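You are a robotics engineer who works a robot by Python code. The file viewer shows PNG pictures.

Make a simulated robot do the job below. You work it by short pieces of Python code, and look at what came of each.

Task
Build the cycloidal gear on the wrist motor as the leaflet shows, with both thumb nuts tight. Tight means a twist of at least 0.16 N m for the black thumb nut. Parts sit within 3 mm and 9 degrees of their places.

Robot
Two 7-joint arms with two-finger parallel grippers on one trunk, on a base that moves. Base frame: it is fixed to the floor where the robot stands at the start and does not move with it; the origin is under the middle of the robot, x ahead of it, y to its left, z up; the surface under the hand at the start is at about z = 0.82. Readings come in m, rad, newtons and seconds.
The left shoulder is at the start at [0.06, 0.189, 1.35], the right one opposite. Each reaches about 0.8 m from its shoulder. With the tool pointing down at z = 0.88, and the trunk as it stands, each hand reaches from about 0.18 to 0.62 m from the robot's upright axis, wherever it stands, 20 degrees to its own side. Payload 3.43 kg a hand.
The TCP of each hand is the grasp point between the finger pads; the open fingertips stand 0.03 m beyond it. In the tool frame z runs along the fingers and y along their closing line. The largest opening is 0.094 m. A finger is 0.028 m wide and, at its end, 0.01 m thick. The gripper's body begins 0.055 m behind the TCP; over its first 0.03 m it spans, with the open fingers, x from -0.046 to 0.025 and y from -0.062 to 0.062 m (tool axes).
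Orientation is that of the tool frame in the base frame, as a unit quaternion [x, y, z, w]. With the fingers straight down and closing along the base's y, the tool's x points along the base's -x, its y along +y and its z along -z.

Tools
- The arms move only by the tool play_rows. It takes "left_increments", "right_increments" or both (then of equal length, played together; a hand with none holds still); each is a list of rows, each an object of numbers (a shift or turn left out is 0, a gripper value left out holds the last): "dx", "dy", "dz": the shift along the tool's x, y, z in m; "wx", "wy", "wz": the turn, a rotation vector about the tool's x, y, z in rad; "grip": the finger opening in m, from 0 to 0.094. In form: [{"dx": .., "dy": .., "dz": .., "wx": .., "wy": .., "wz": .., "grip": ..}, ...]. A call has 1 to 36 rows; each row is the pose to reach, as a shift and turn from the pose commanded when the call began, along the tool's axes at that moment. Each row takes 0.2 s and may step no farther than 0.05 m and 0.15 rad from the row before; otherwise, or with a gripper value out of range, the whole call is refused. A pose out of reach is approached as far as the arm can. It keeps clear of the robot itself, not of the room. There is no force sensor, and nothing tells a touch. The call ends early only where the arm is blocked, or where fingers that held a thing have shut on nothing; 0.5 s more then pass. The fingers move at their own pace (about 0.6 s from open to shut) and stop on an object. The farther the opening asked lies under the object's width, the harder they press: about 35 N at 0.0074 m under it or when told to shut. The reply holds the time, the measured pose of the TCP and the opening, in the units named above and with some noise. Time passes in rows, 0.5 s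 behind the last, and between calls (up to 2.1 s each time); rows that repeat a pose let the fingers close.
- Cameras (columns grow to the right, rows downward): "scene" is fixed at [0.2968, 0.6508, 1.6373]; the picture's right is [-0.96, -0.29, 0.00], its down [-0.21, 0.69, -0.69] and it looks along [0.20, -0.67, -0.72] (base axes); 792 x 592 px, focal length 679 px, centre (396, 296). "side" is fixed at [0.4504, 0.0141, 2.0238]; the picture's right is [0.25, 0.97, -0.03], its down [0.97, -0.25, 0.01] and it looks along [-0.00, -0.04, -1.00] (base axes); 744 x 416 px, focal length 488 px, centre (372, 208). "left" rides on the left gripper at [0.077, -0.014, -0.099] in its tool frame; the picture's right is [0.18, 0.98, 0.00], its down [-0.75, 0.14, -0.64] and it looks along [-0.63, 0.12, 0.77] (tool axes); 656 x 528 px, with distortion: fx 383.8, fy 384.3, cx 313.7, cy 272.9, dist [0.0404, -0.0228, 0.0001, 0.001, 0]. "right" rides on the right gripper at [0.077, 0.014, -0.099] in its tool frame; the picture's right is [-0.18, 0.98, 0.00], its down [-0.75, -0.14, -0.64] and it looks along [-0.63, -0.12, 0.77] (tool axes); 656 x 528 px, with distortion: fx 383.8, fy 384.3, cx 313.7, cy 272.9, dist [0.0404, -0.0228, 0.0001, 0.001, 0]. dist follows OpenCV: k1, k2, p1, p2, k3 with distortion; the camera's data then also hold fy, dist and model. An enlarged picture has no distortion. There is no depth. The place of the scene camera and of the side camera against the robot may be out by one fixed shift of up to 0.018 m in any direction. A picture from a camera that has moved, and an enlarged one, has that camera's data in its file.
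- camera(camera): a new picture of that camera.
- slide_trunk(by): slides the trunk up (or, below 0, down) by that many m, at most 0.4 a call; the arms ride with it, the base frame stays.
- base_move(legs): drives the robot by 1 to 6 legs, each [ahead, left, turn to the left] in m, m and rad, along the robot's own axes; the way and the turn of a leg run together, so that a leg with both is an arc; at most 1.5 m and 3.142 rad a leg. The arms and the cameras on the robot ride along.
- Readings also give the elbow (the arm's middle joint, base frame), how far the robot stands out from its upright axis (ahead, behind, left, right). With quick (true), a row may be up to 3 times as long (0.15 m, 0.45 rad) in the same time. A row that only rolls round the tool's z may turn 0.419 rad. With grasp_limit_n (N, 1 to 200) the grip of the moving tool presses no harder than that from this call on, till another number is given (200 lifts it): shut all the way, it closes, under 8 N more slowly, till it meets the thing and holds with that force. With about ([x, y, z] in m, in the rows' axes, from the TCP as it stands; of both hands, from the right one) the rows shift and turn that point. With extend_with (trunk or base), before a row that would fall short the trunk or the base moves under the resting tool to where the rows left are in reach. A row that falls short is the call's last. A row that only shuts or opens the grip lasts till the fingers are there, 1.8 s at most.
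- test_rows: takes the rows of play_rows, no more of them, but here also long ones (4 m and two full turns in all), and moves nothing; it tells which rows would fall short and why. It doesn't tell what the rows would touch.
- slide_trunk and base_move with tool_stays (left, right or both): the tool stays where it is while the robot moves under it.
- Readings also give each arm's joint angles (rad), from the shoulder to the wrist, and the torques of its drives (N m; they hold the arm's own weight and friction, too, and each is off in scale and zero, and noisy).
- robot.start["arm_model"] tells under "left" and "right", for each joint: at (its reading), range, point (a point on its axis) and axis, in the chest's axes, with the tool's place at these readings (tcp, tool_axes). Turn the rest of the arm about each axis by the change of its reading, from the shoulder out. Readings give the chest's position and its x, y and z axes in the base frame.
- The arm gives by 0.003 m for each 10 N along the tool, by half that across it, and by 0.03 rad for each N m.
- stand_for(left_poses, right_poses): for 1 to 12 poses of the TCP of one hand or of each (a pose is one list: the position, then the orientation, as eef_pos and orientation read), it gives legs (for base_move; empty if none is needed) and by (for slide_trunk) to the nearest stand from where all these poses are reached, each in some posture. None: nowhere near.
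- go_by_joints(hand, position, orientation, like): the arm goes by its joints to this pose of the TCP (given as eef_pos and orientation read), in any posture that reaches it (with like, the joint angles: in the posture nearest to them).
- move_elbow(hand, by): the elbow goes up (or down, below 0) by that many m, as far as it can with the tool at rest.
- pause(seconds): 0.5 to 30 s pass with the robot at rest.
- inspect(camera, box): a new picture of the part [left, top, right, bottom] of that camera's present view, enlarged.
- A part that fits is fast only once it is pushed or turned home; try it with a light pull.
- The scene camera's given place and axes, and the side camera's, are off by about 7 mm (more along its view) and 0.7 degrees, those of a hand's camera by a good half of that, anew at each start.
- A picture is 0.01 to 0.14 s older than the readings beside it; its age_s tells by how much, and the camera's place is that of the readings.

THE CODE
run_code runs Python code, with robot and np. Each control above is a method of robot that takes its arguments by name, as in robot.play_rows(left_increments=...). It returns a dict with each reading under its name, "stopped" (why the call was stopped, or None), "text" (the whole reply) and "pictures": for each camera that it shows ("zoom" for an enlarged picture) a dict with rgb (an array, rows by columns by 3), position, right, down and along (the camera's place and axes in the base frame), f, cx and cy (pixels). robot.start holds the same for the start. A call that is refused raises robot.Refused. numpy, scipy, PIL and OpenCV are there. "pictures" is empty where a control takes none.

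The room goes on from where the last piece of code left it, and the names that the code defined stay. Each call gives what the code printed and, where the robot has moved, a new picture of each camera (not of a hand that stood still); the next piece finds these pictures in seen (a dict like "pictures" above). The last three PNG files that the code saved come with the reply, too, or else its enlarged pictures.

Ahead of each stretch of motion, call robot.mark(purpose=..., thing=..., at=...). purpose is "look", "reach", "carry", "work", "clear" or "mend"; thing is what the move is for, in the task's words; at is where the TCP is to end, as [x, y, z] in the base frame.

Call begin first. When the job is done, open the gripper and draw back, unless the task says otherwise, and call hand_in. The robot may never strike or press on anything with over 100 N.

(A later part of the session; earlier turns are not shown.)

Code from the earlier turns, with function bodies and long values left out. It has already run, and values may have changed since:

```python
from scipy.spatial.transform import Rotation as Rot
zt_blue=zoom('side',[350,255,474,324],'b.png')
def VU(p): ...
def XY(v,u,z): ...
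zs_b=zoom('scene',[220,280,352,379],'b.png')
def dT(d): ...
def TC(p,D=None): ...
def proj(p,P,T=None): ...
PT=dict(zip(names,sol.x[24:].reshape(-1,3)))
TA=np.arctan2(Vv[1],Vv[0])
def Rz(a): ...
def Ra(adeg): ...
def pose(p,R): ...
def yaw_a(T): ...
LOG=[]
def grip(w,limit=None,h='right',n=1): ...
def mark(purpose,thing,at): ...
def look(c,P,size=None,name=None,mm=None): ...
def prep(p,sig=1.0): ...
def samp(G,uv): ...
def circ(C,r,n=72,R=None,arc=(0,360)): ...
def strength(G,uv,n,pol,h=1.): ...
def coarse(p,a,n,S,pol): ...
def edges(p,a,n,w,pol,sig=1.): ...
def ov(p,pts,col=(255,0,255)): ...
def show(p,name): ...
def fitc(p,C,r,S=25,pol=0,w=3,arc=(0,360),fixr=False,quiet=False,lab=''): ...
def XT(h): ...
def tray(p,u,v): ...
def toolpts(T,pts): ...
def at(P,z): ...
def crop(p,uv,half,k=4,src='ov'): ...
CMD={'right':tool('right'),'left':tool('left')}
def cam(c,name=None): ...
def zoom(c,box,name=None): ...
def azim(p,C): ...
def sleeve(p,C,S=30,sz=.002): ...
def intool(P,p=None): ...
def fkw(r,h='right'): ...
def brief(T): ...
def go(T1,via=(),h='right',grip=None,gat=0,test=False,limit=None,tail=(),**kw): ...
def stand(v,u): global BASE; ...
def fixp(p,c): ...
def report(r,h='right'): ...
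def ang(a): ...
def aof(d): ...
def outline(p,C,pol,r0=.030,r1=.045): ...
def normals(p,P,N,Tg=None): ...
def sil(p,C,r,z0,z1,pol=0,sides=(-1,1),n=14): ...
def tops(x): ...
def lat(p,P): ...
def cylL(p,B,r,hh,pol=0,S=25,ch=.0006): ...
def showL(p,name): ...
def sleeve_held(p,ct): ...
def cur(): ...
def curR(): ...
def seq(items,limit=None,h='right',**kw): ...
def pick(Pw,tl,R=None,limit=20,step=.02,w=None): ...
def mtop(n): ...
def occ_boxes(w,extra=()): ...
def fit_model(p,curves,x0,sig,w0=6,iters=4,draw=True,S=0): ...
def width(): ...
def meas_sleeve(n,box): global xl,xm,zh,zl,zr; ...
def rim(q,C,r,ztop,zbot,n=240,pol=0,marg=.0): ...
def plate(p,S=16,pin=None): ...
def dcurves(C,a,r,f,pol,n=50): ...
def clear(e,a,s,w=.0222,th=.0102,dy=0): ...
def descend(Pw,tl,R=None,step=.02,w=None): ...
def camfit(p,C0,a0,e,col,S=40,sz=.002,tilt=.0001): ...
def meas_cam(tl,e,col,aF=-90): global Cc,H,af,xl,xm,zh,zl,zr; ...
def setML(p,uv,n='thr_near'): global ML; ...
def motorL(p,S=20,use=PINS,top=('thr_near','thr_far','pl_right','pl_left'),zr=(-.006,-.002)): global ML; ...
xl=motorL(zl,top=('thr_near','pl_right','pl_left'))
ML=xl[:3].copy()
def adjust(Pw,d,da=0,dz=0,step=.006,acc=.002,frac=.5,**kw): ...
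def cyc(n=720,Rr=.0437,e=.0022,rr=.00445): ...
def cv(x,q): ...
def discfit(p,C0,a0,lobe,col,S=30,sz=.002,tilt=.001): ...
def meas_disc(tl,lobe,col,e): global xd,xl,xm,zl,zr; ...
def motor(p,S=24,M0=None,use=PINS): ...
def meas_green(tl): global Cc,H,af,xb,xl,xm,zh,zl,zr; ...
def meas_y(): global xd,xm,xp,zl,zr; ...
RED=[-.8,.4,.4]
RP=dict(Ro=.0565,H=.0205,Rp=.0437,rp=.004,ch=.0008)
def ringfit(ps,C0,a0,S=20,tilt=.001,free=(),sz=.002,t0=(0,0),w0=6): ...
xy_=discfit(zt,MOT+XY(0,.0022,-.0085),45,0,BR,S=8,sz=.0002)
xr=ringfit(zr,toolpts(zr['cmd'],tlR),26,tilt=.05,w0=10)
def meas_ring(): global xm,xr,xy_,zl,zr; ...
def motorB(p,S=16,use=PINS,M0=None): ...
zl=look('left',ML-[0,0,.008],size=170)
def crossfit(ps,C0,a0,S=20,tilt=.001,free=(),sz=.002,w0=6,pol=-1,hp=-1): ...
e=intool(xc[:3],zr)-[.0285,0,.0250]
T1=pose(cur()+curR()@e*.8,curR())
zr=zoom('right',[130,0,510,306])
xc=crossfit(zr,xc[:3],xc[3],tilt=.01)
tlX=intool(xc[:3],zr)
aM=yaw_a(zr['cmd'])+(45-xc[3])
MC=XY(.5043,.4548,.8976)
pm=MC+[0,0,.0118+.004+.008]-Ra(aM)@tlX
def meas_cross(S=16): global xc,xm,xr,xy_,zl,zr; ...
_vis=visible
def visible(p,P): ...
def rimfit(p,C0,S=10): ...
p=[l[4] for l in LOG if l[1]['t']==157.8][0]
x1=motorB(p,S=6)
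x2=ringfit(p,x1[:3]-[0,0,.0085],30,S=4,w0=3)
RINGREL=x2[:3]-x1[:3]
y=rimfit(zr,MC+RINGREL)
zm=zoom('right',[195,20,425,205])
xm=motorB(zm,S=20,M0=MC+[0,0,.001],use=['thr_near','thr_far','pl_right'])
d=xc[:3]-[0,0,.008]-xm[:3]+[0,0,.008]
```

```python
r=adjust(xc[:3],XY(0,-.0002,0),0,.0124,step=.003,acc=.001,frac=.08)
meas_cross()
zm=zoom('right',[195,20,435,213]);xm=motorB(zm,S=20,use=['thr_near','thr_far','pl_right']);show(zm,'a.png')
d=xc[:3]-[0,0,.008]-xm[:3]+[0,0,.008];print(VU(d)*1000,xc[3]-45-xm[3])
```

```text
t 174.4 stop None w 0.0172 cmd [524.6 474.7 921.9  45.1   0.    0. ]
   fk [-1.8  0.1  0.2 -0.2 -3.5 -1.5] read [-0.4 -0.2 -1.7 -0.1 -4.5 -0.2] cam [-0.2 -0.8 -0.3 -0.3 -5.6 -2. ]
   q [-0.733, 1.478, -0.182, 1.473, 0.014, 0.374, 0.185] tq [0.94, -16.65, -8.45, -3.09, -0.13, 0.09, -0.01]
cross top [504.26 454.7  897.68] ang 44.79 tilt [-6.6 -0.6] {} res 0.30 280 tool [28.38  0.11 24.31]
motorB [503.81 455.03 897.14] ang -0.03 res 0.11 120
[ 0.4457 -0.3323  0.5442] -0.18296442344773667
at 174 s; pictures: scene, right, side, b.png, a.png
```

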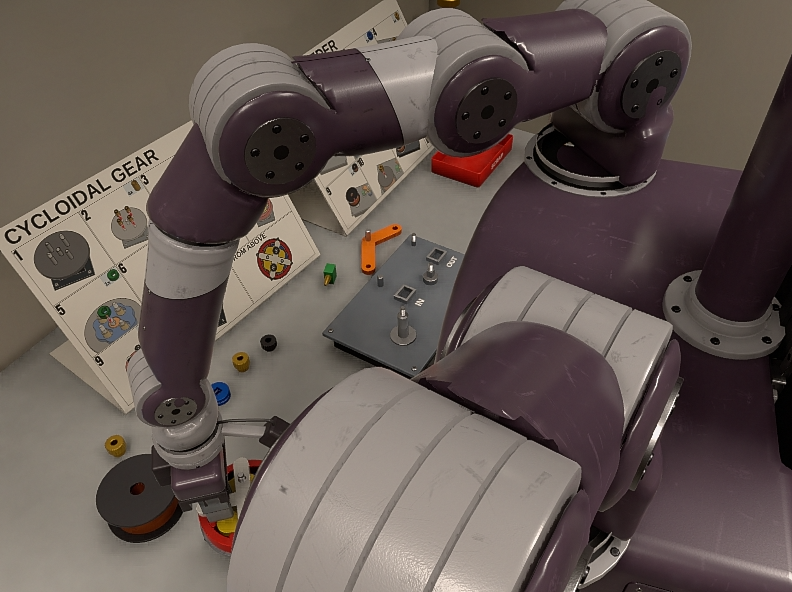

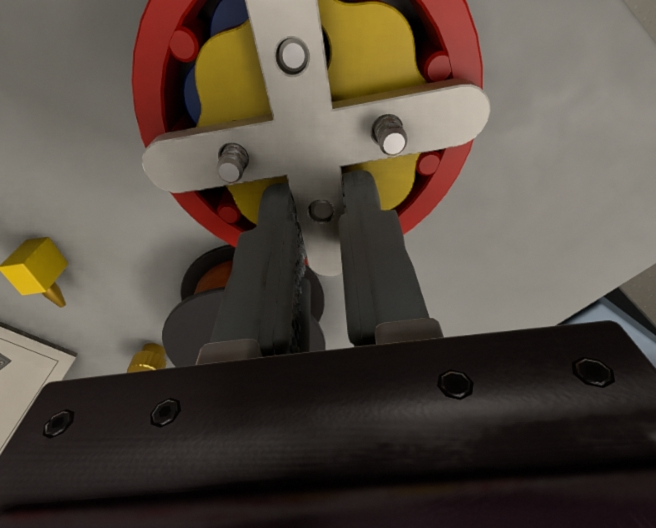

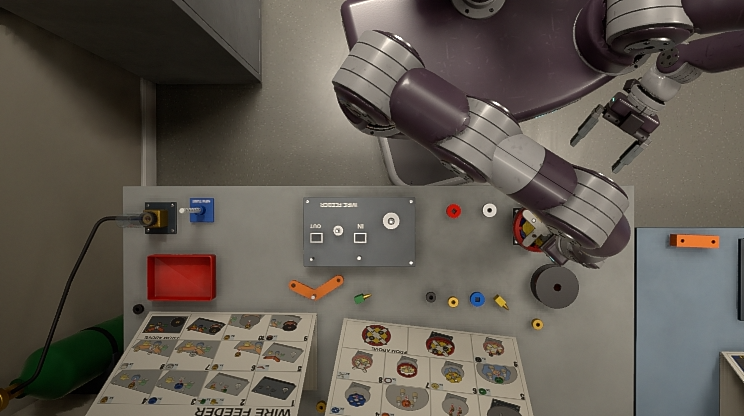

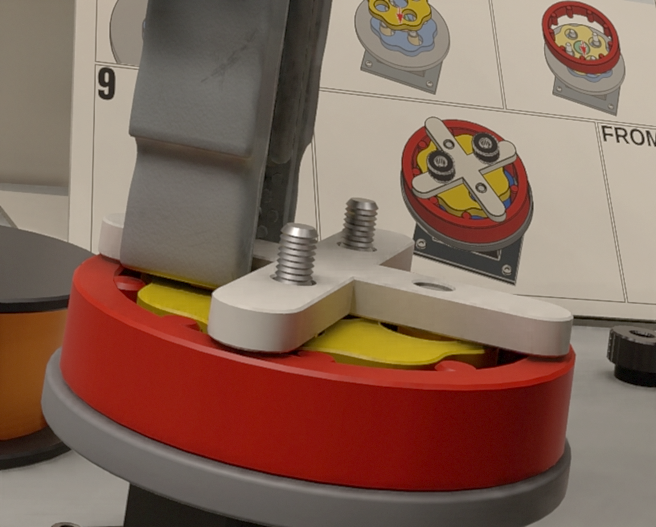

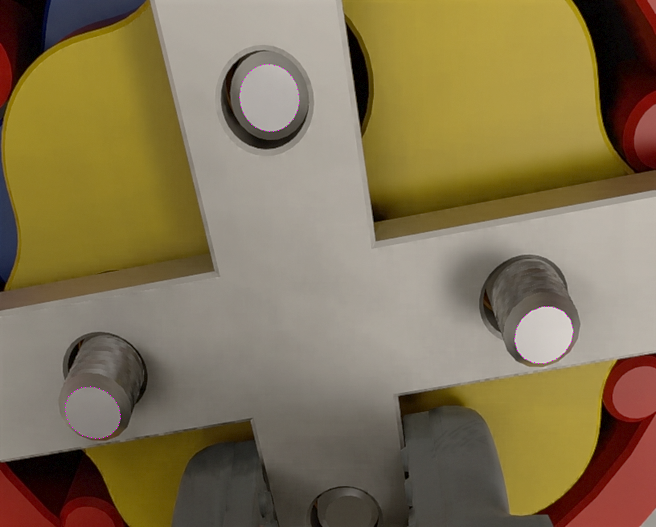

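```python
r=grip(.028)
PN=XY(.6752,.2108,.8378)
mark('reach','black thumb nut',at(PN,.855))
r=go(pose(at(PN,.895),100),via=[at(cur(),.985),at(PN,.985)],blend=.035,rot=(.2,.8),grip=.040,gat=.3,step=.04,acc=.01,limit=200)
zr=look('right',PN-[0,0,.006],size=120);show(zr,'a.png')
zl=look('left',ML,size=150);showL(zl,'b.png')
zs=look('scene',PT['nut1'],name='c.png')
```

```text
t 175.0 stop None w 0.0282 cmd [524.6 474.7 921.9  45.1   0.    0. ]
   fk [-1.   0.5  0.7 -0.2 -3.8 -1.4] read [ 0.2 -0.6 -1.7 -0.3 -5.2 -3. ] cam [-0.6 -1.7  0.  -0.3 -6.  -1.6]
   q [-0.733, 1.478, -0.183, 1.471, 0.014, 0.377, 0.185] tq [-0.3, -16.67, -8.08, -3.25, -0.07, 0.16, -0.04]
t 178.4 stop None w 0.0402 cmd [675.2 210.8 895.  100.    0.    0. ]
   fk [ -4.2  -0.5  -0.6   0.  -11.2  -2. ] read [ -1.9  -0.1  -2.9   0.  -11.6   0.4] cam [ -2.    1.2  -0.9   0.  -11.1   0.2]
   q [-0.024, 1.452, -0.045, 1.503, 0.014, 0.243, -1.485] tq [-0.25, -16.1, -8.0, -2.28, -0.15, 0.05, 0.0]
at 178 s; pictures: scene, right, side, a.png, b.png, c.png
```

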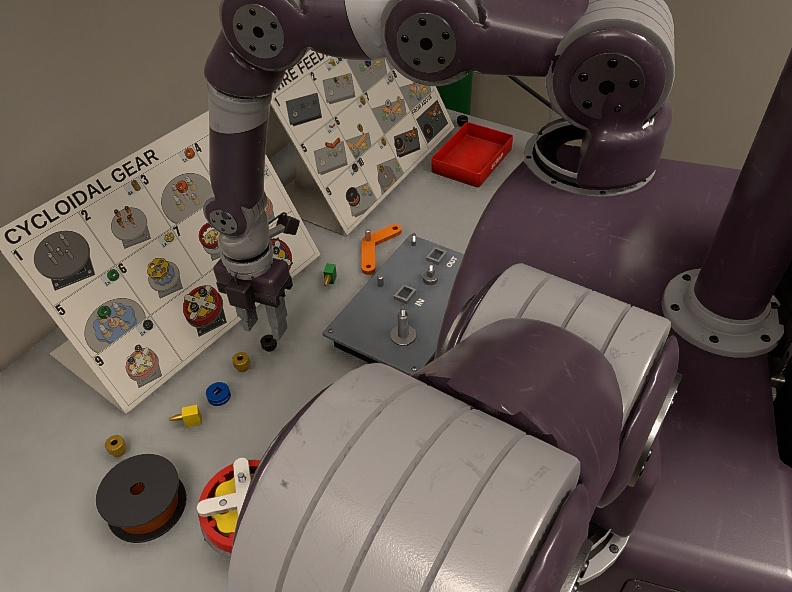

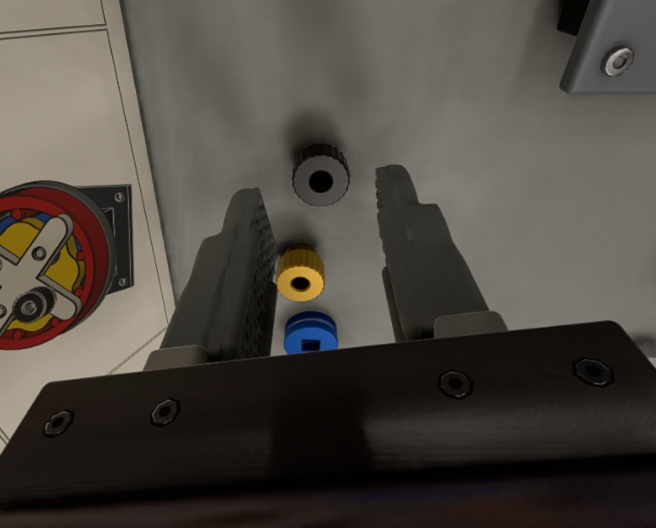

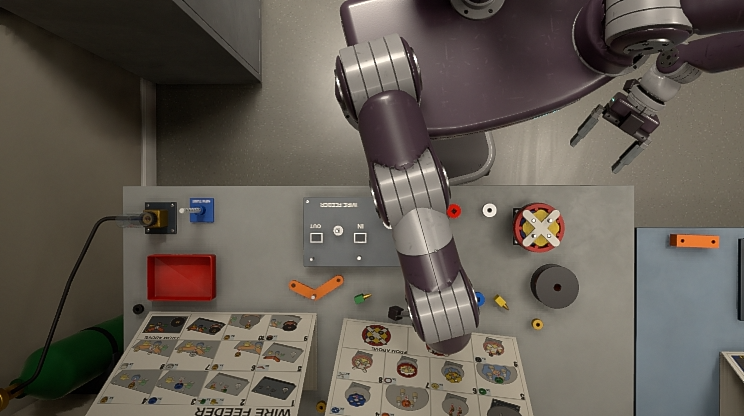

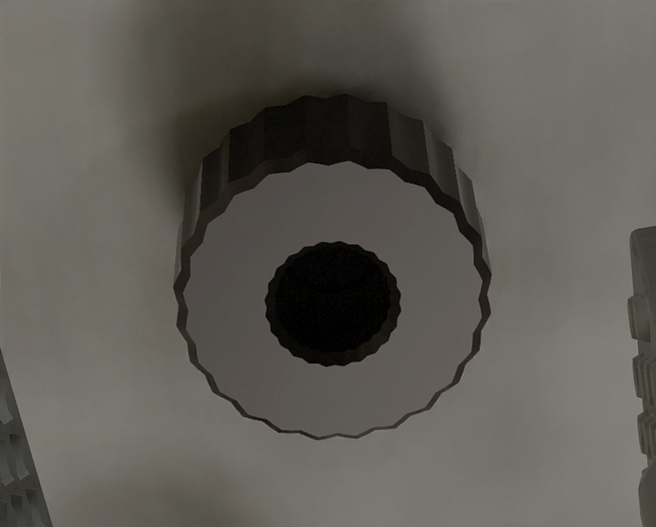

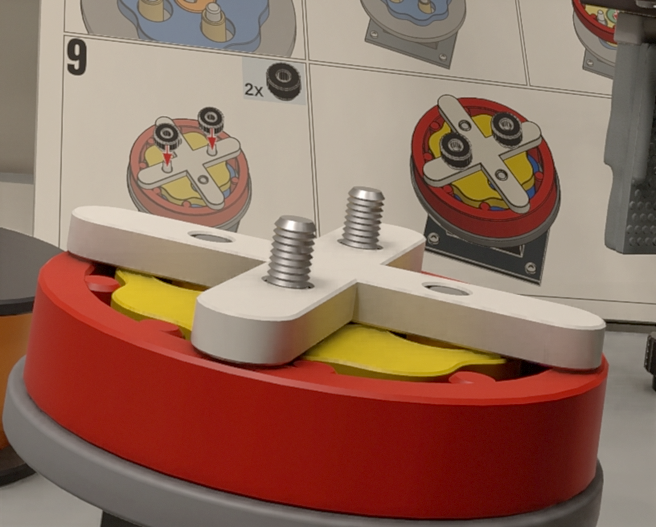

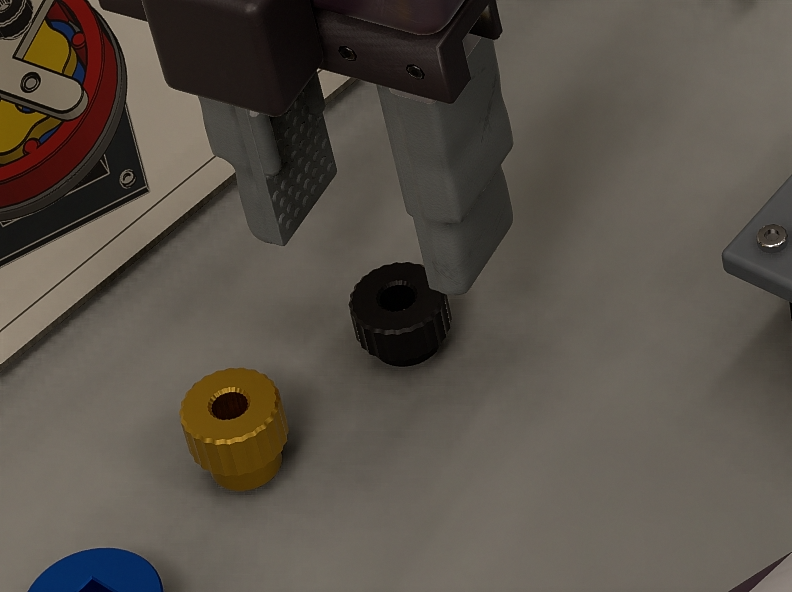

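```python
NP_=dict(ro=.0122,hk=.011,rh=.0053)
def nutfit(ps,C0,S=30,free=(),sz=.002,hole=True,w0=8,pol=1):
    ps=ps if isinstance(ps,list) else [ps]
    def cv(x,q):
        g=dict(NP_);g.update(zip(free,x[3:]));az=azim(q,C0)
        c=[(*circ(x[:3]-[0,0,.0008],g['ro'],90,arc=(az-85,az+85)),pol),(*circ(x[:3]-[0,0,g['hk']],g['ro'],40,arc=(az+95,az+135)),pol),(*circ(x[:3]-[0,0,g['hk']],g['ro'],40,arc=(az+225,az+265)),pol)]
        if hole: c.append((*circ(x[:3],g['rh'],72),1))
        return c
    x,rs,n=fit_model(ps,cv,np.r_[C0,[NP_[k] for k in free]],[.002,.002,sz]+[.001]*len(free),w0=w0,S=S,iters=2)
    print('nut top',np.round(VU(x[:3])*1000,2),dict(zip(free,np.round(x[3:]*1000,2))),'res %.2f'%rs,n,'tool',np.round(intool(x[:3],ps[0])*1000,2));return x
zs_b.pop('ov',None);x=nutfit([zs_b,zt_blue],PT['nut1'],S=0,free=('ro','hk'),hole=False,w0=4,sz=.0002);NP_['ro'],NP_['hk']=x[3:]
def cv(y,q): return [(*circ(at(x[:3],y[0]),y[1],30,arc=(azim(q,x[:3])+110,azim(q,x[:3])+250)),1)]
y,rs,n=fit_model(zs_b,cv,[.819,.008],[.002,.002],w0=8);print('collar',(y[0]-x[2])*1000,y[1]*1000,rs);crop(zs_b,proj(zs_b,x[:3]-[0,0,.006])[0],70,5).save('b.png')
xn=nutfit(zr,PN,free=('rh',),S=50,sz=.0005);show(zr,'a.png');NP_['rh']=xn[3]
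assert abs(xn[2]-.838)<.003
r=descend(xn[:3],[0,0,.0175],w=.034)
zr=look('right',xn[:3]-[0,0,.006],size=130);zr['occ']=occ_boxes(width());xn=nutfit(zr,xn[:3],sz=.0005);show(zr,'c.png')
```

```text
nut top [675.17 210.42 836.25] {'ro': np.float64(12.24), 'hk': np.float64(11.1)} res 0.43 320 tool [ 0.37  0.1  58.75]
collar -17.550187892570122 8.931408907939568 0.2585226475090602
nut top [674.94 210.94 839.28] {'rh': np.float64(5.23)} res 1.03 237 tool [-0.12 -0.39 55.72]
t 179.9 stop None w 0.0338 cmd [674.9 210.9 856.8 100.    0.    0. ]
   fk [-2.6 -0.6  0.6  0.  -6.5 -0.2] read [-0.3 -1.2 -1.1 -0.1 -7.2 -0.1] cam [ 0.  -1.1 -1.   0.  -7.6  1.6]
   q [-0.023, 1.569, -0.045, 1.381, 0.016, 0.243, -1.489] tq [0.3, -16.32, -7.77, -2.2, 0.05, 0.05, -0.1]
nut top [674.12 210.71 838.26] {} res 1.10 230 tool [ 0.11  0.72 18.53]
at 180 s; pictures: scene, right, side, b.png, a.png, c.png
```

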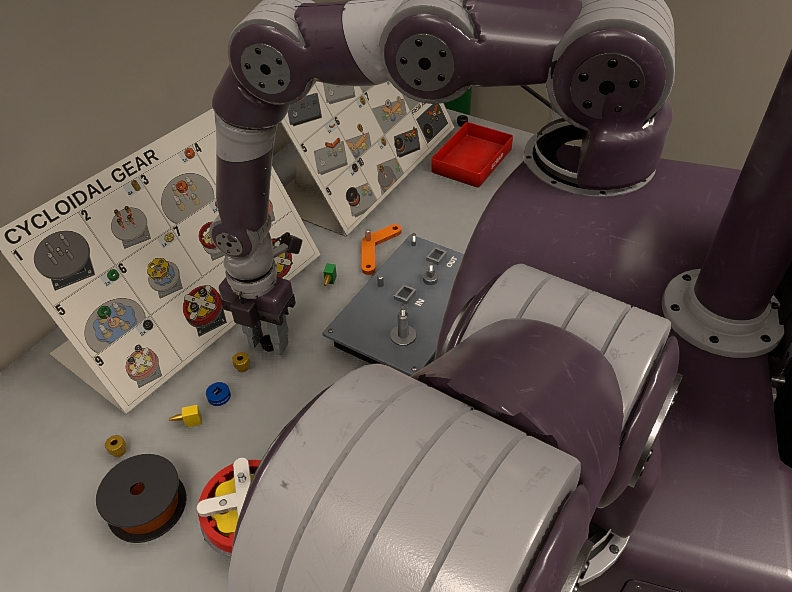

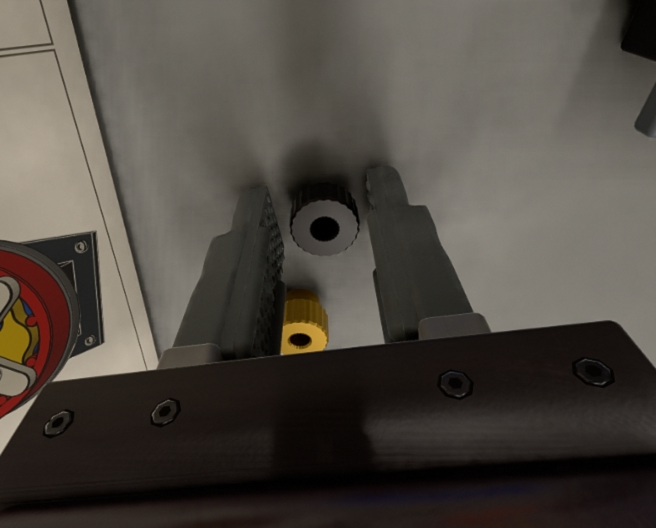

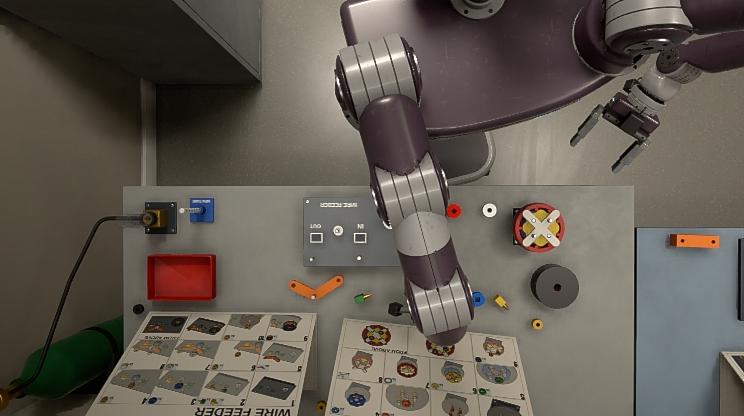

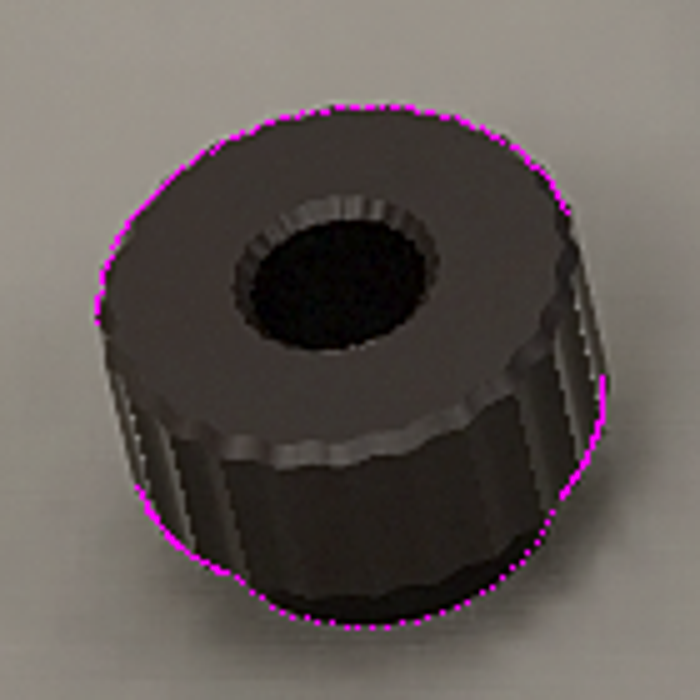

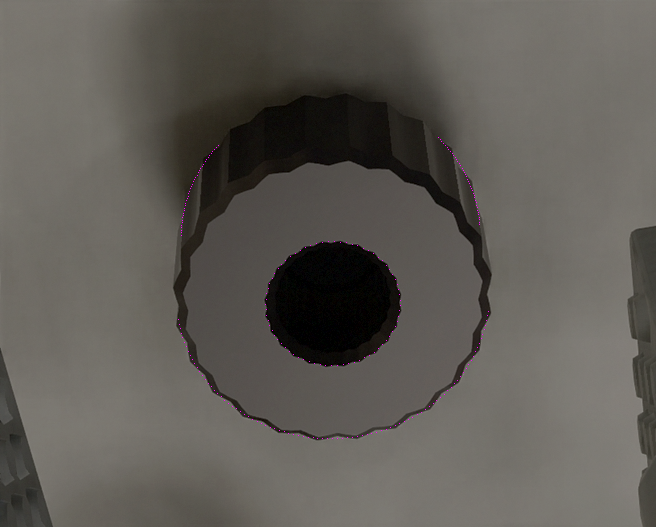

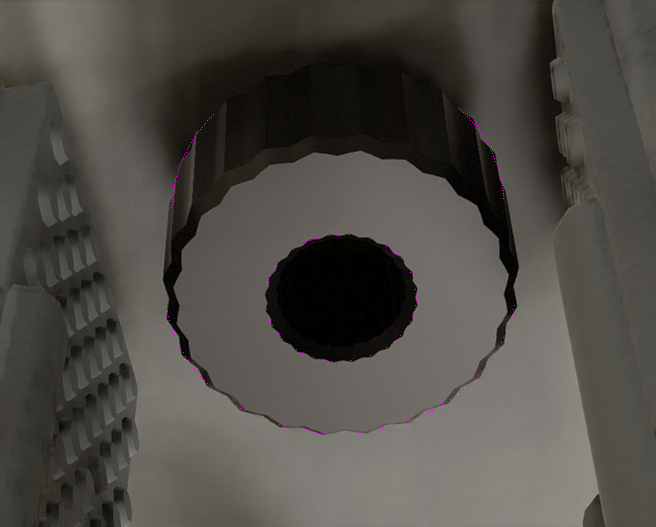

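```python
T1=pose(cur()+curR()@np.array([0,.0005,.0005]),curR())
r=seq([(T1,None),(T1,0)],limit=20)
zr=look('right',xn[:3]-[0,0,.006],size=130);zr['occ']=occ_boxes(width()+.001);xn=nutfit(zr,xn[:3],sz=.0005,S=10);tlN=intool(xn[:3],zr)
assert .023<width()<.0255
zt_=XY(-.004,-.002,-1);Rt=Rot.from_rotvec(np.cross([0,0,-1.],zt_)).as_matrix();CMD['right'][:3,:3]=Rt@CMD['right'][:3,:3]
MC=XY(.5041,.4548,.8975);P=mtop('thr_far');aM=215
pm=P+[0,0,.005+.018]-Ra(aM)@tlN
mark('carry','black thumb nut',pm-[0,0,.008])
r=go(pose(pm,aM),via=[at(cur(),1.0),at(pm,1.0)],blend=.04,rot=(.2,.9),step=.04)
def meas_nut(n,use):
    global zr,zl,zm,xm,xn,xl,xc
    zr=look('right',toolpts(CMD['right'],tlN+[0,0,.006]),size=130);zr['occ']=occ_boxes(width()+.001);xn=nutfit(zr,toolpts(zr['cmd'],tlN),sz=.0003,S=6,w0=5)
    zm=zoom('right',[140,40,520,346]);zm['occ']=occ_boxes(width());zm['cyl']=[(xn[:3],.0128,xn[2]-.012,xn[2]),(xn[:3],.0093,xn[2]-.018,xn[2])]
    xc=crossfit(zm,MC,45,S=12,pol=[0,0,-1],hp=0);xm=motorB(zm,S=0,M0=xc[:3],use=use)
    B=xn[:3]-[0,0,.018];d=B-tops(np.r_[xc[:3],0])[n];zl=look('left',tops(np.r_[ML,0])[n]);print('nut offset by cross',VU(d)*1000,'lateral',d@lat(zl,B)*1000)
    show(zm,'a.png');return d
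d=meas_nut('thr_far',['pl_left','thr_near'])
def studL(p,n,S=20):
    def cv(x,q):
        t=tops(np.r_[x[:3],0]);az=azim(q,x[:3]);c=[]
        for k in n: c+=[(*circ(t[k],.003,24,arc=(az-70,az+70)),0),(*circ(t[k]-[0,0,.0015],.004,24,arc=(az+95,az+265)),0)]+sil(q,t[k],.0036,t[k][2]-.010,t[k][2]-.002,1,n=40)
        return c
    x,rs,k=fit_model(p,cv,ML,[.0005,.0005,.001],w0=3,S=S,iters=2);print('studL',VU(x)*1000,rs,k);return np.r_[x,0]
xl=studL(zl,['thr_far','thr_near']);b=cylL(zl,tops(xl)['thr_far']+d,.009,.004,1,S=14);showL(zl,'b.png')
```

```text
t 181.0 stop None w 0.0239 cmd [674.5 210.8 856.3 100.    0.    0. ]
   fk [-2.8 -1.   0.9 -0.1 -7.5 -4. ] read [-0.9  0.4 -2.   0.1 -6.6 -2.9] cam [  0.3  -0.2  -0.6  -0.1 -10.3  -1.2]
   q [-0.024, 1.569, -0.044, 1.381, 0.002, 0.244, -1.473] tq [0.08, -15.47, -7.81, -2.61, -0.06, 0.23, 0.03]
nut top [674.16 210.64 838.84] {} res 1.11 200 tool [ 0.14  0.17 17.44]
t 186.1 stop None w 0.0239 cmd [ 521.2  437.5  949.7 -145.     0.     0. ]
   fk [-4.  -0.3  1.1 -0.1 -2.7 -3.1] read [-2.  -1.9 -1.4 -0.1 -3.6 -1.7] cam [ 0.5 -1.9  0.1  0.  -4.3 -1.7]
   q [-0.691, 1.239, 0.042, 1.592, 0.012, 0.271, -2.822] tq [0.08, -15.77, -7.85, -2.72, -0.12, 0.01, -0.02]
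nut top [521.15 437.36 932.06] {} res 0.91 187 tool [-0.08  0.1  17.68]
cross top [504.93 455.55 898.36] ang 44.92 tilt [ 0.1 -0.1] {} res 0.29 246 tool [ -2.82 -24.09  51.4 ]
motorB [504.67 455.78 898.4 ] ang -0.03 res 0.20 74
nut offset by cross [-1.1043 -0.8606  3.9064] lateral -1.296274275738747
studL [500.1266 449.3661 899.1333] 0.6600083357217487 224
cylL lateral 0.20 up 0.20 res 0.15 38 lat dir [ 0.5165  0.8563 -0.    ]
at 186 s; pictures: scene, right, side, a.png, b.png
```

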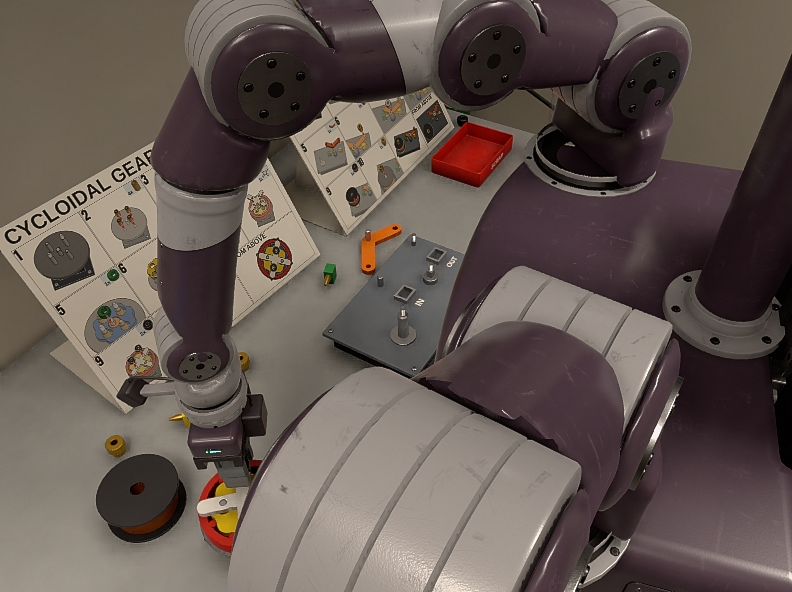

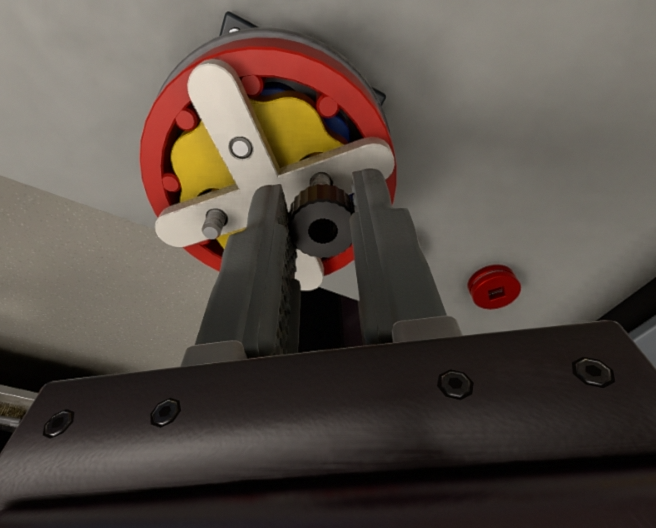

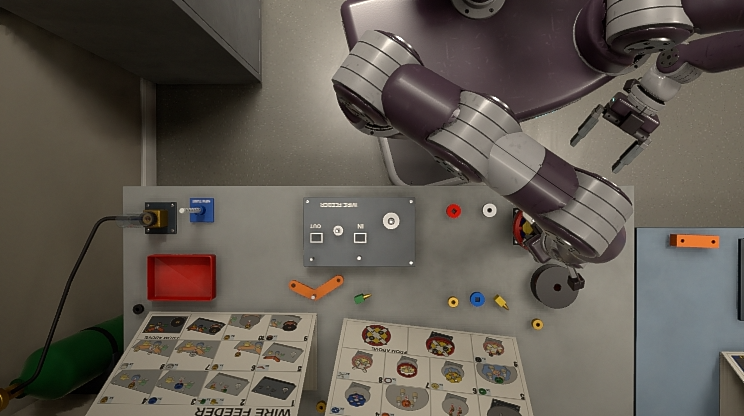

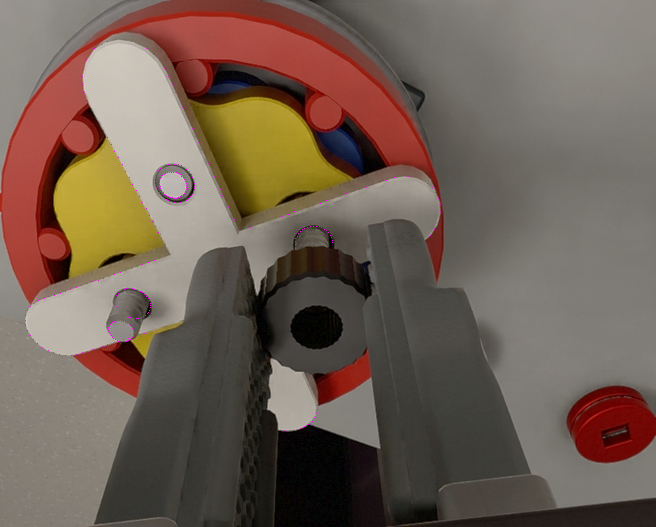

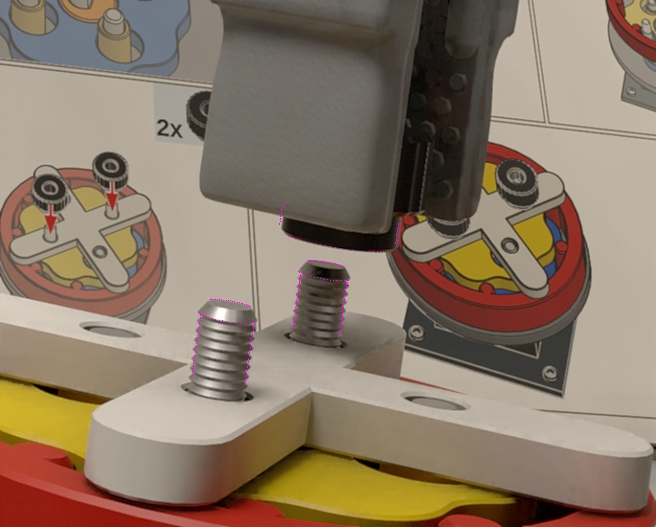

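```python
def nutL(n,h0,others=()):
    global zl,xl
    zl=look('left',tops(np.r_[ML,0])[n]);xl=studL(zl,others,S=12)
    B=at(tops(xl)[n],xl[2]+h0);b=cylL(zl,B,.009,.003,1,S=14);print('nut bottom above cross %.2f'%((b[2]-xl[2])*1000));showL(zl,'b.png');return b[2]-xl[2]
r=adjust(xn[:3],XY(-.0009,-.0008,0),0,.0078,step=.002,acc=.001,frac=.12)
d=meas_nut('thr_far',['pl_left','thr_near']);hN=nutL('thr_far',.0118+d[2],['thr_near'])
```

```text
t 187.5 stop None w 0.0239 cmd [ 522.1  438.3  941.9 -145.     0.     0. ]
   fk [-3.9  0.1  0.7 -0.1 -2.8 -3.1] read [-2.  -0.9 -1.2 -0.1 -3.6 -1.7] cam [-0.5 -0.8 -0.2 -0.1 -5.5 -0.8]
   q [-0.691, 1.265, 0.042, 1.566, 0.012, 0.271, -2.822] tq [-0.24, -15.21, -7.78, -2.51, -0.09, 0.01, -0.09]
nut top [522.04 438.19 924.26] {} res 0.84 170 tool [-0.06  0.09 17.68]
cross top [504.69 455.15 898.62] ang 44.88 tilt [0.1 0.1] {} res 0.21 236 tool [ -4.48 -23.73  43.36]
motorB [504.51 455.38 898.73] ang -0.02 res 0.11 75
nut offset by cross [ 0.0336  0.3655 -4.1586] lateral 0.33413434651923773
studL [500.3875 449.2676 899.0144] 0.5010535662418392 98
cylL lateral 0.10 up 0.18 res 0.22 49 lat dir [ 0.5133  0.8582 -0.    ]
nut bottom above cross 7.82
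at 188 s; pictures: scene, right, side, a.png, b.png
```

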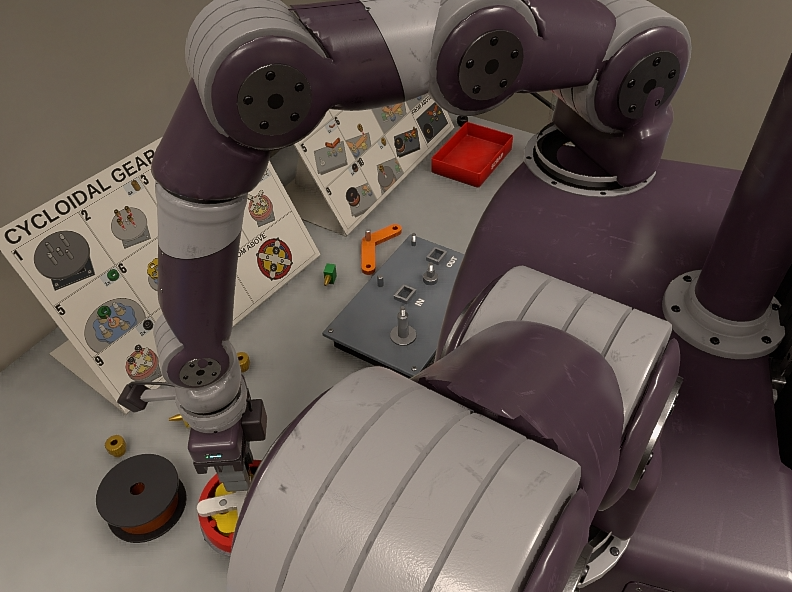

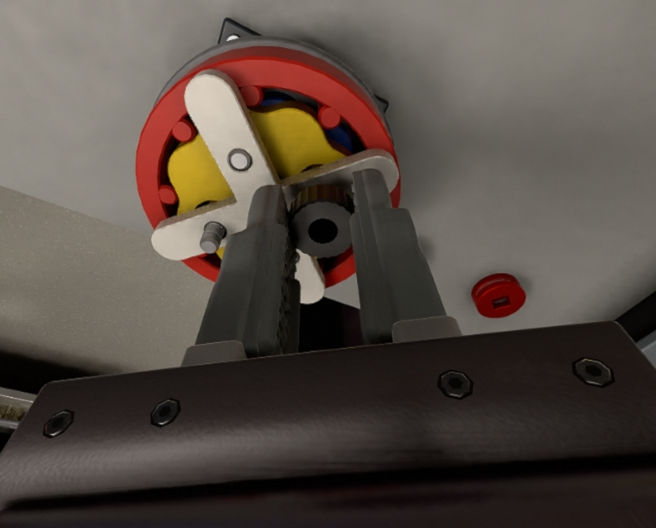

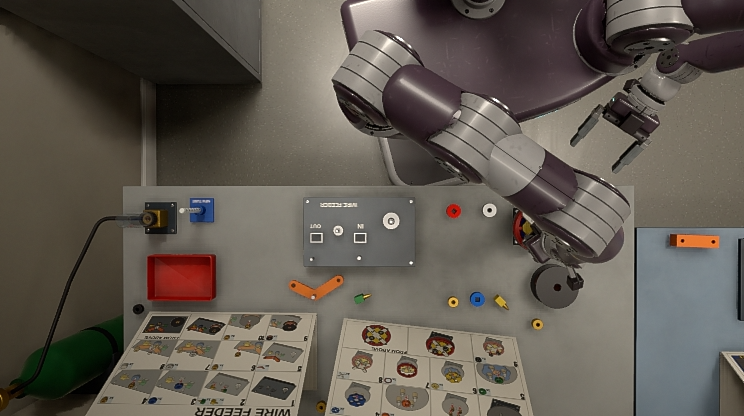

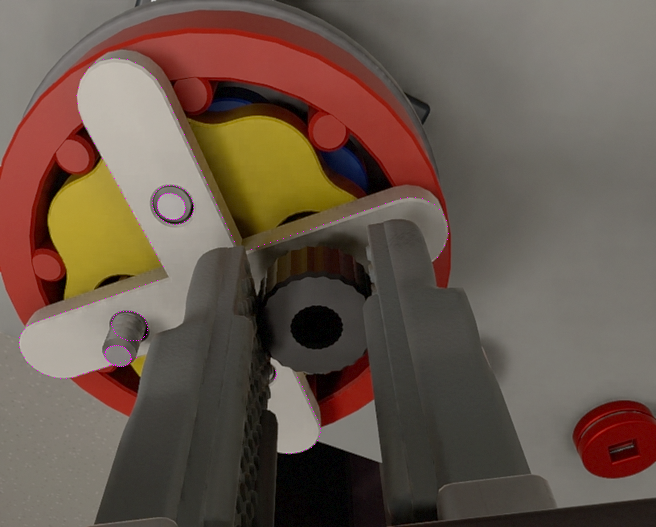

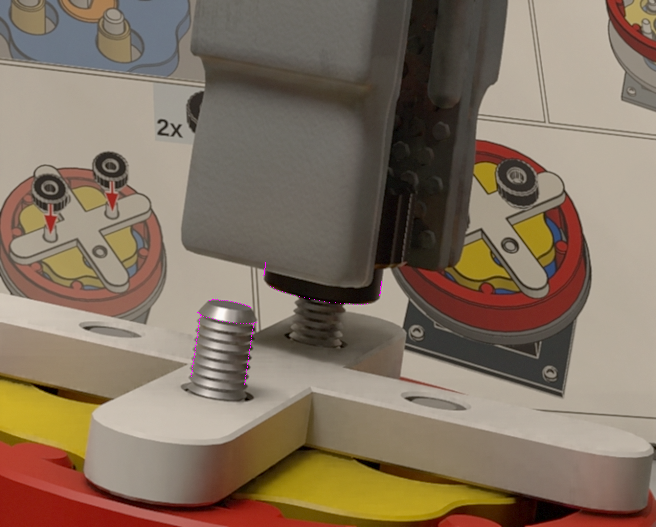

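```python
r=adjust(xn[:3],XY(.0001,.0002,0),0,.0050,step=.0015,acc=.001,frac=.12)
d=meas_nut('thr_far',['pl_left','thr_near']);hN=nutL('thr_far',.0118+d[2],['thr_near'])
```

```text
t 188.6 stop None w 0.0239 cmd [ 522.   438.1  936.9 -145.     0.     0. ]
   fk [-4.7 -0.1  3.6 -0.1 -2.1 -3.8] read [-1.6 -1.1  1.2 -0.1 -2.8 -3.5] cam [-0.9 -0.8  1.3 -0.1 -5.2 -1.5]
   q [-0.691, 1.274, 0.042, 1.557, 0.01, 0.272, -2.82] tq [0.24, -12.56, -6.78, -2.28, -0.13, -0.12, 0.07]
nut top [522.01 438.01 919.17] {} res 0.84 157 tool [ 0.    0.1  17.77]
cross top [504.85 454.97 895.55] ang 44.88 tilt [-0.   0.1] {} res 0.29 241 tool [ -4.27 -23.63  41.41]
motorB [504.66 455.2  895.64] ang -0.04 res 0.19 74
nut offset by cross [-0.1629  0.3623 -6.1762] lateral 0.23373260373825827
studL [500.5225 449.6028 898.9287] 0.6079329122452625 107
cylL lateral -0.11 up -0.05 res 0.29 43 lat dir [ 0.5128  0.8585 -0.    ]
nut bottom above cross 5.58
at 189 s; pictures: scene, side, a.png, b.png
```

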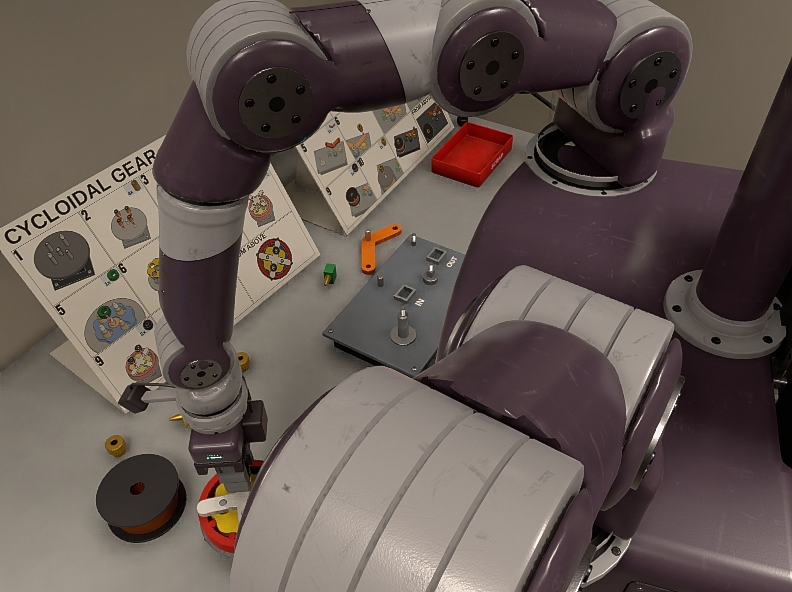

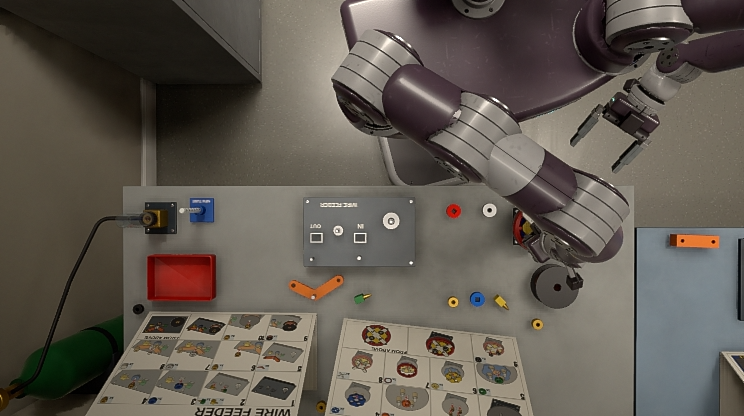

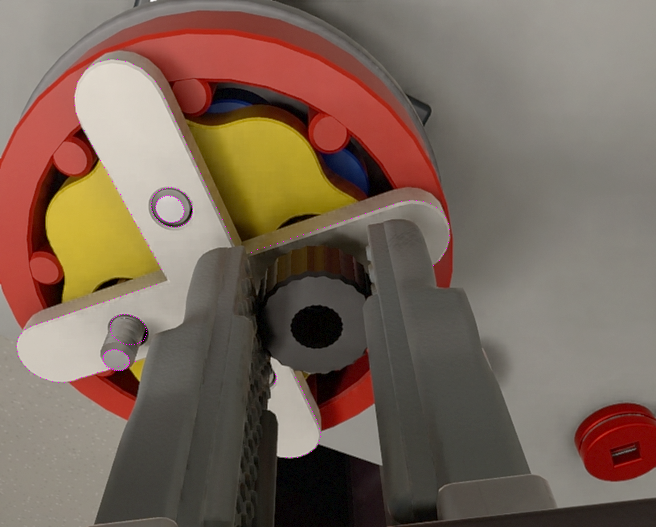

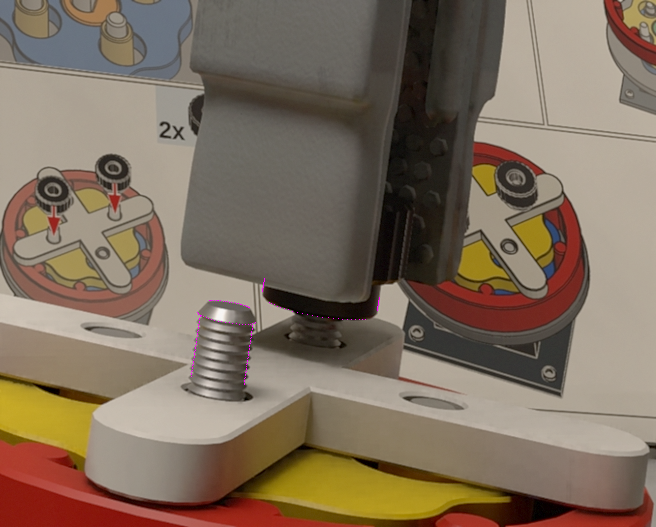

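```python
def turn_rows(ang_,dz=0,n=None,dxy=(0,0)):
    n=n or int(np.ceil(abs(ang_)/.41));return [dict(wz=float(ang_*k/n),dz=float(dz*k/n),dx=float(dxy[0]*k/n),dy=float(dxy[1]*k/n)) for k in range(1,n+1)]
def play(rows,limit=None):
    a={'right_increments':rows}
    if limit: a['grasp_limit_n']=limit
    r=robot.play_rows(**a);l=rows[-1];CMD['right']=CMD['right']@dT(np.array([l.get(k,0) for k in('dx','dy','dz','wx','wy','wz')],float));report(r)
    if r['stopped']: print(r['text'])
    return r
rows=turn_rows(5.67);tx=robot.test_rows(right_increments=rows)['text'];print(tx)
mark('work','black thumb nut',cur())
assert 'every row' in tx
r=play(rows)
hN=nutL('thr_far',.0045,['thr_near'])
zr=look('right',toolpts(CMD['right'],tlN+[0,0,.006]),size=130);zr['occ']=occ_boxes(width()+.001);xn=nutfit(zr,toolpts(zr['cmd'],tlN),sz=.001,S=10,w0=5);show(zr,'a.png')
```

```text
every row is in reach
t 191.9 stop None w 0.0239 cmd [ 522.   438.1  936.9 -109.9    0.     0. ]
   fk [-4.5  0.2  0.9  0.3  0.2 -2.4] read [-2.2 -0.3  1.3  0.1  0.   0. ] cam [-1.3  0.4  0.2  0.2 -0.3  0.2]
   q [-0.693, 1.211, 0.173, 1.482, 0.005, 0.276, 2.85] tq [-0.42, -13.44, -6.71, -2.51, 0.17, 0.09, 0.01]
studL [500.3877 449.1892 899.1594] 0.47653082866497326 103
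cylL lateral -0.16 up 0.01 res 0.29 38 lat dir [ 0.5139  0.8579 -0.    ]
nut bottom above cross 4.51
nut top [522.07 437.99 918.92] {} res 1.04 171 tool [-0.1   0.09 18.02]
at 192 s; pictures: scene, right, side, b.png, a.png
```

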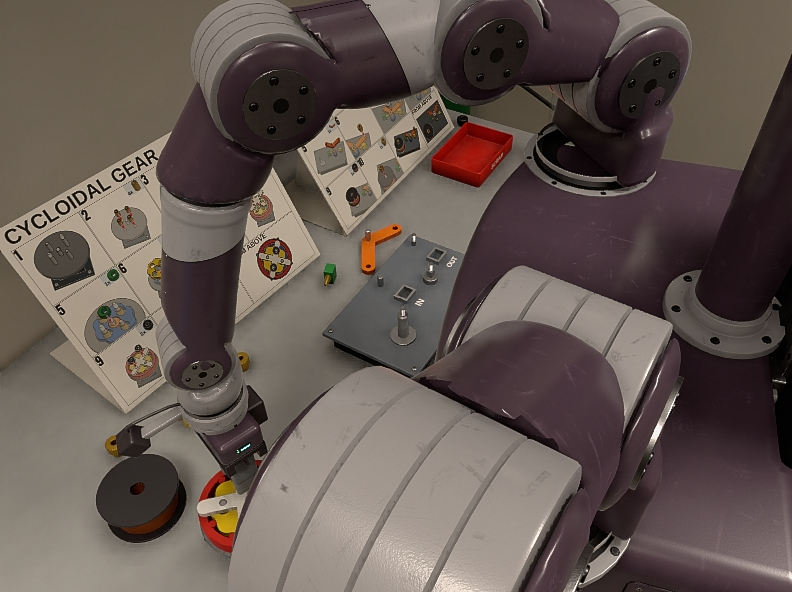

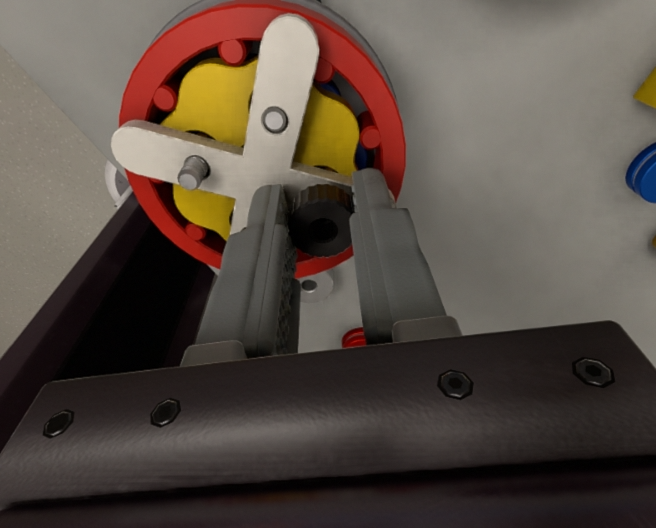

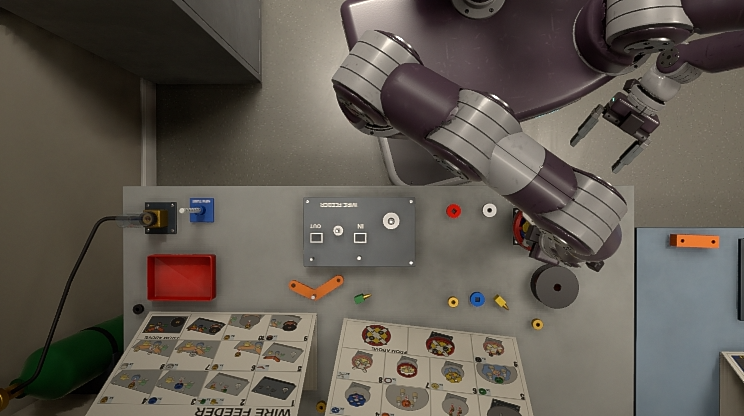

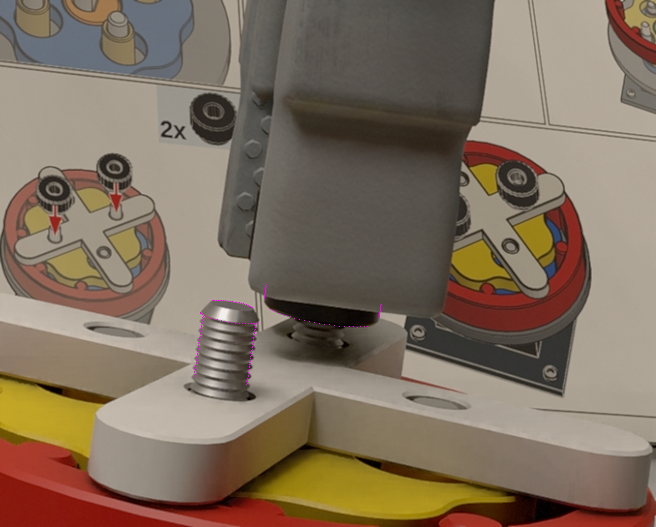

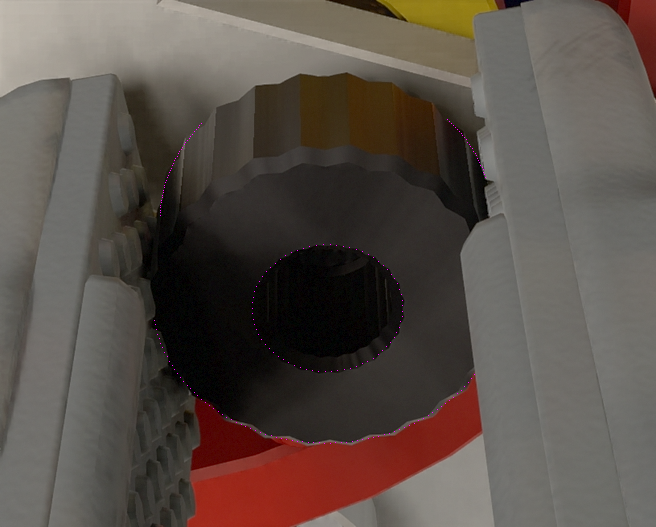

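```python
def q7(): return LOG[-1][1]['right_joint angles'][6]
def windback(dz=0,to=-2.87):
    global zr,xn
    r=play([dict(grip=.033)]+turn_rows(to-q7(),dz))
    zr=look('right',toolpts(CMD['right'],tlN+[0,0,.006]),size=130);zr['occ']=occ_boxes(width()+.001);xn=nutfit(zr,toolpts(zr['cmd'],tlN),sz=.002,S=36,w0=8);show(zr,'a.png')
    return intool(xn[:3],zr)
def regrip(tl,limit=20,zt=.018):
    e=(tl-[0,.0001,zt])*.8;assert np.abs(e).max()<.003
    if np.abs(e).max()<.0005: return play([dict(grip=0.)],limit)
    m=dict(dx=float(e[0]),dy=float(e[1]),dz=float(e[2]));return play([m,dict(m,grip=0.)],limit)
tl=windback(-.0015);hN=nutL('thr_far',hN,['thr_near'])
r=regrip(tl);r=play(turn_rows(5.72,.0012));hN=nutL('thr_far',hN-.0011,['thr_near'])
```

```text
t 195.6 stop None w 0.0326 cmd [ 522.   438.1  938.4 -142.1    0.     0. ]
   fk [-4.   0.7 -0.9  0.3  1.1 -0.8] read [-1.6 -0.5 -0.5  0.2 -0.9  1.8] cam [-0.9 -1.  -1.7  0.3  0.3  2.1]
   q [-0.693, 1.161, 0.279, 1.412, 0.005, 0.288, -2.871] tq [0.05, -16.04, -8.48, -2.09, 0.08, -0.02, 0.01]
nut top [521.84 437.94 920.9 ] {} res 1.13 213 tool [-0.27  0.04 17.54]
studL [500.3471 449.085  899.2082] 0.4862697176822643 100
cylL lateral -0.13 up 0.01 res 0.20 39 lat dir [ 0.5141  0.8577 -0.    ]
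nut bottom above cross 4.52
t 196.5 stop None w 0.024 cmd [ 522.   438.1  938.4 -142.1    0.     0. ]
   fk [-3.6  0.3 -0.8 -0.1 -1.5 -2.7] read [-1.7 -0.1 -0.4  0.  -2.7  0.9] cam [ 0.2 -0.1 -0.4 -0.2 -3.3 -0.5]
   q [-0.691, 1.162, 0.278, 1.41, 0.009, 0.293, -2.869] tq [0.66, -16.01, -7.87, -2.7, -0.02, 0.02, -0.09]
t 199.7 stop None w 0.024 cmd [ 522.   438.1  937.2 -109.9    0.     0. ]
   fk [-3.9  1.8 -0.3  0.1  3.1  5.1] read [-1.9  0.  -0.4  0.1  0.1  2.8] cam [-0.1  0.4 -0.8  0.   0.3  4.3]
   q [-0.693, 1.133, 0.342, 1.368, 0.012, 0.291, 2.847] tq [0.31, -15.75, -7.66, -2.9, -0.09, 0.06, -0.03]
studL [500.4655 449.2815 899.153 ] 0.4841145989849543 104
cylL lateral -0.08 up -0.05 res 0.36 36 lat dir [ 0.5135  0.8581 -0.    ]
nut bottom above cross 3.37
at 200 s; pictures: scene, side, a.png, b.png
```

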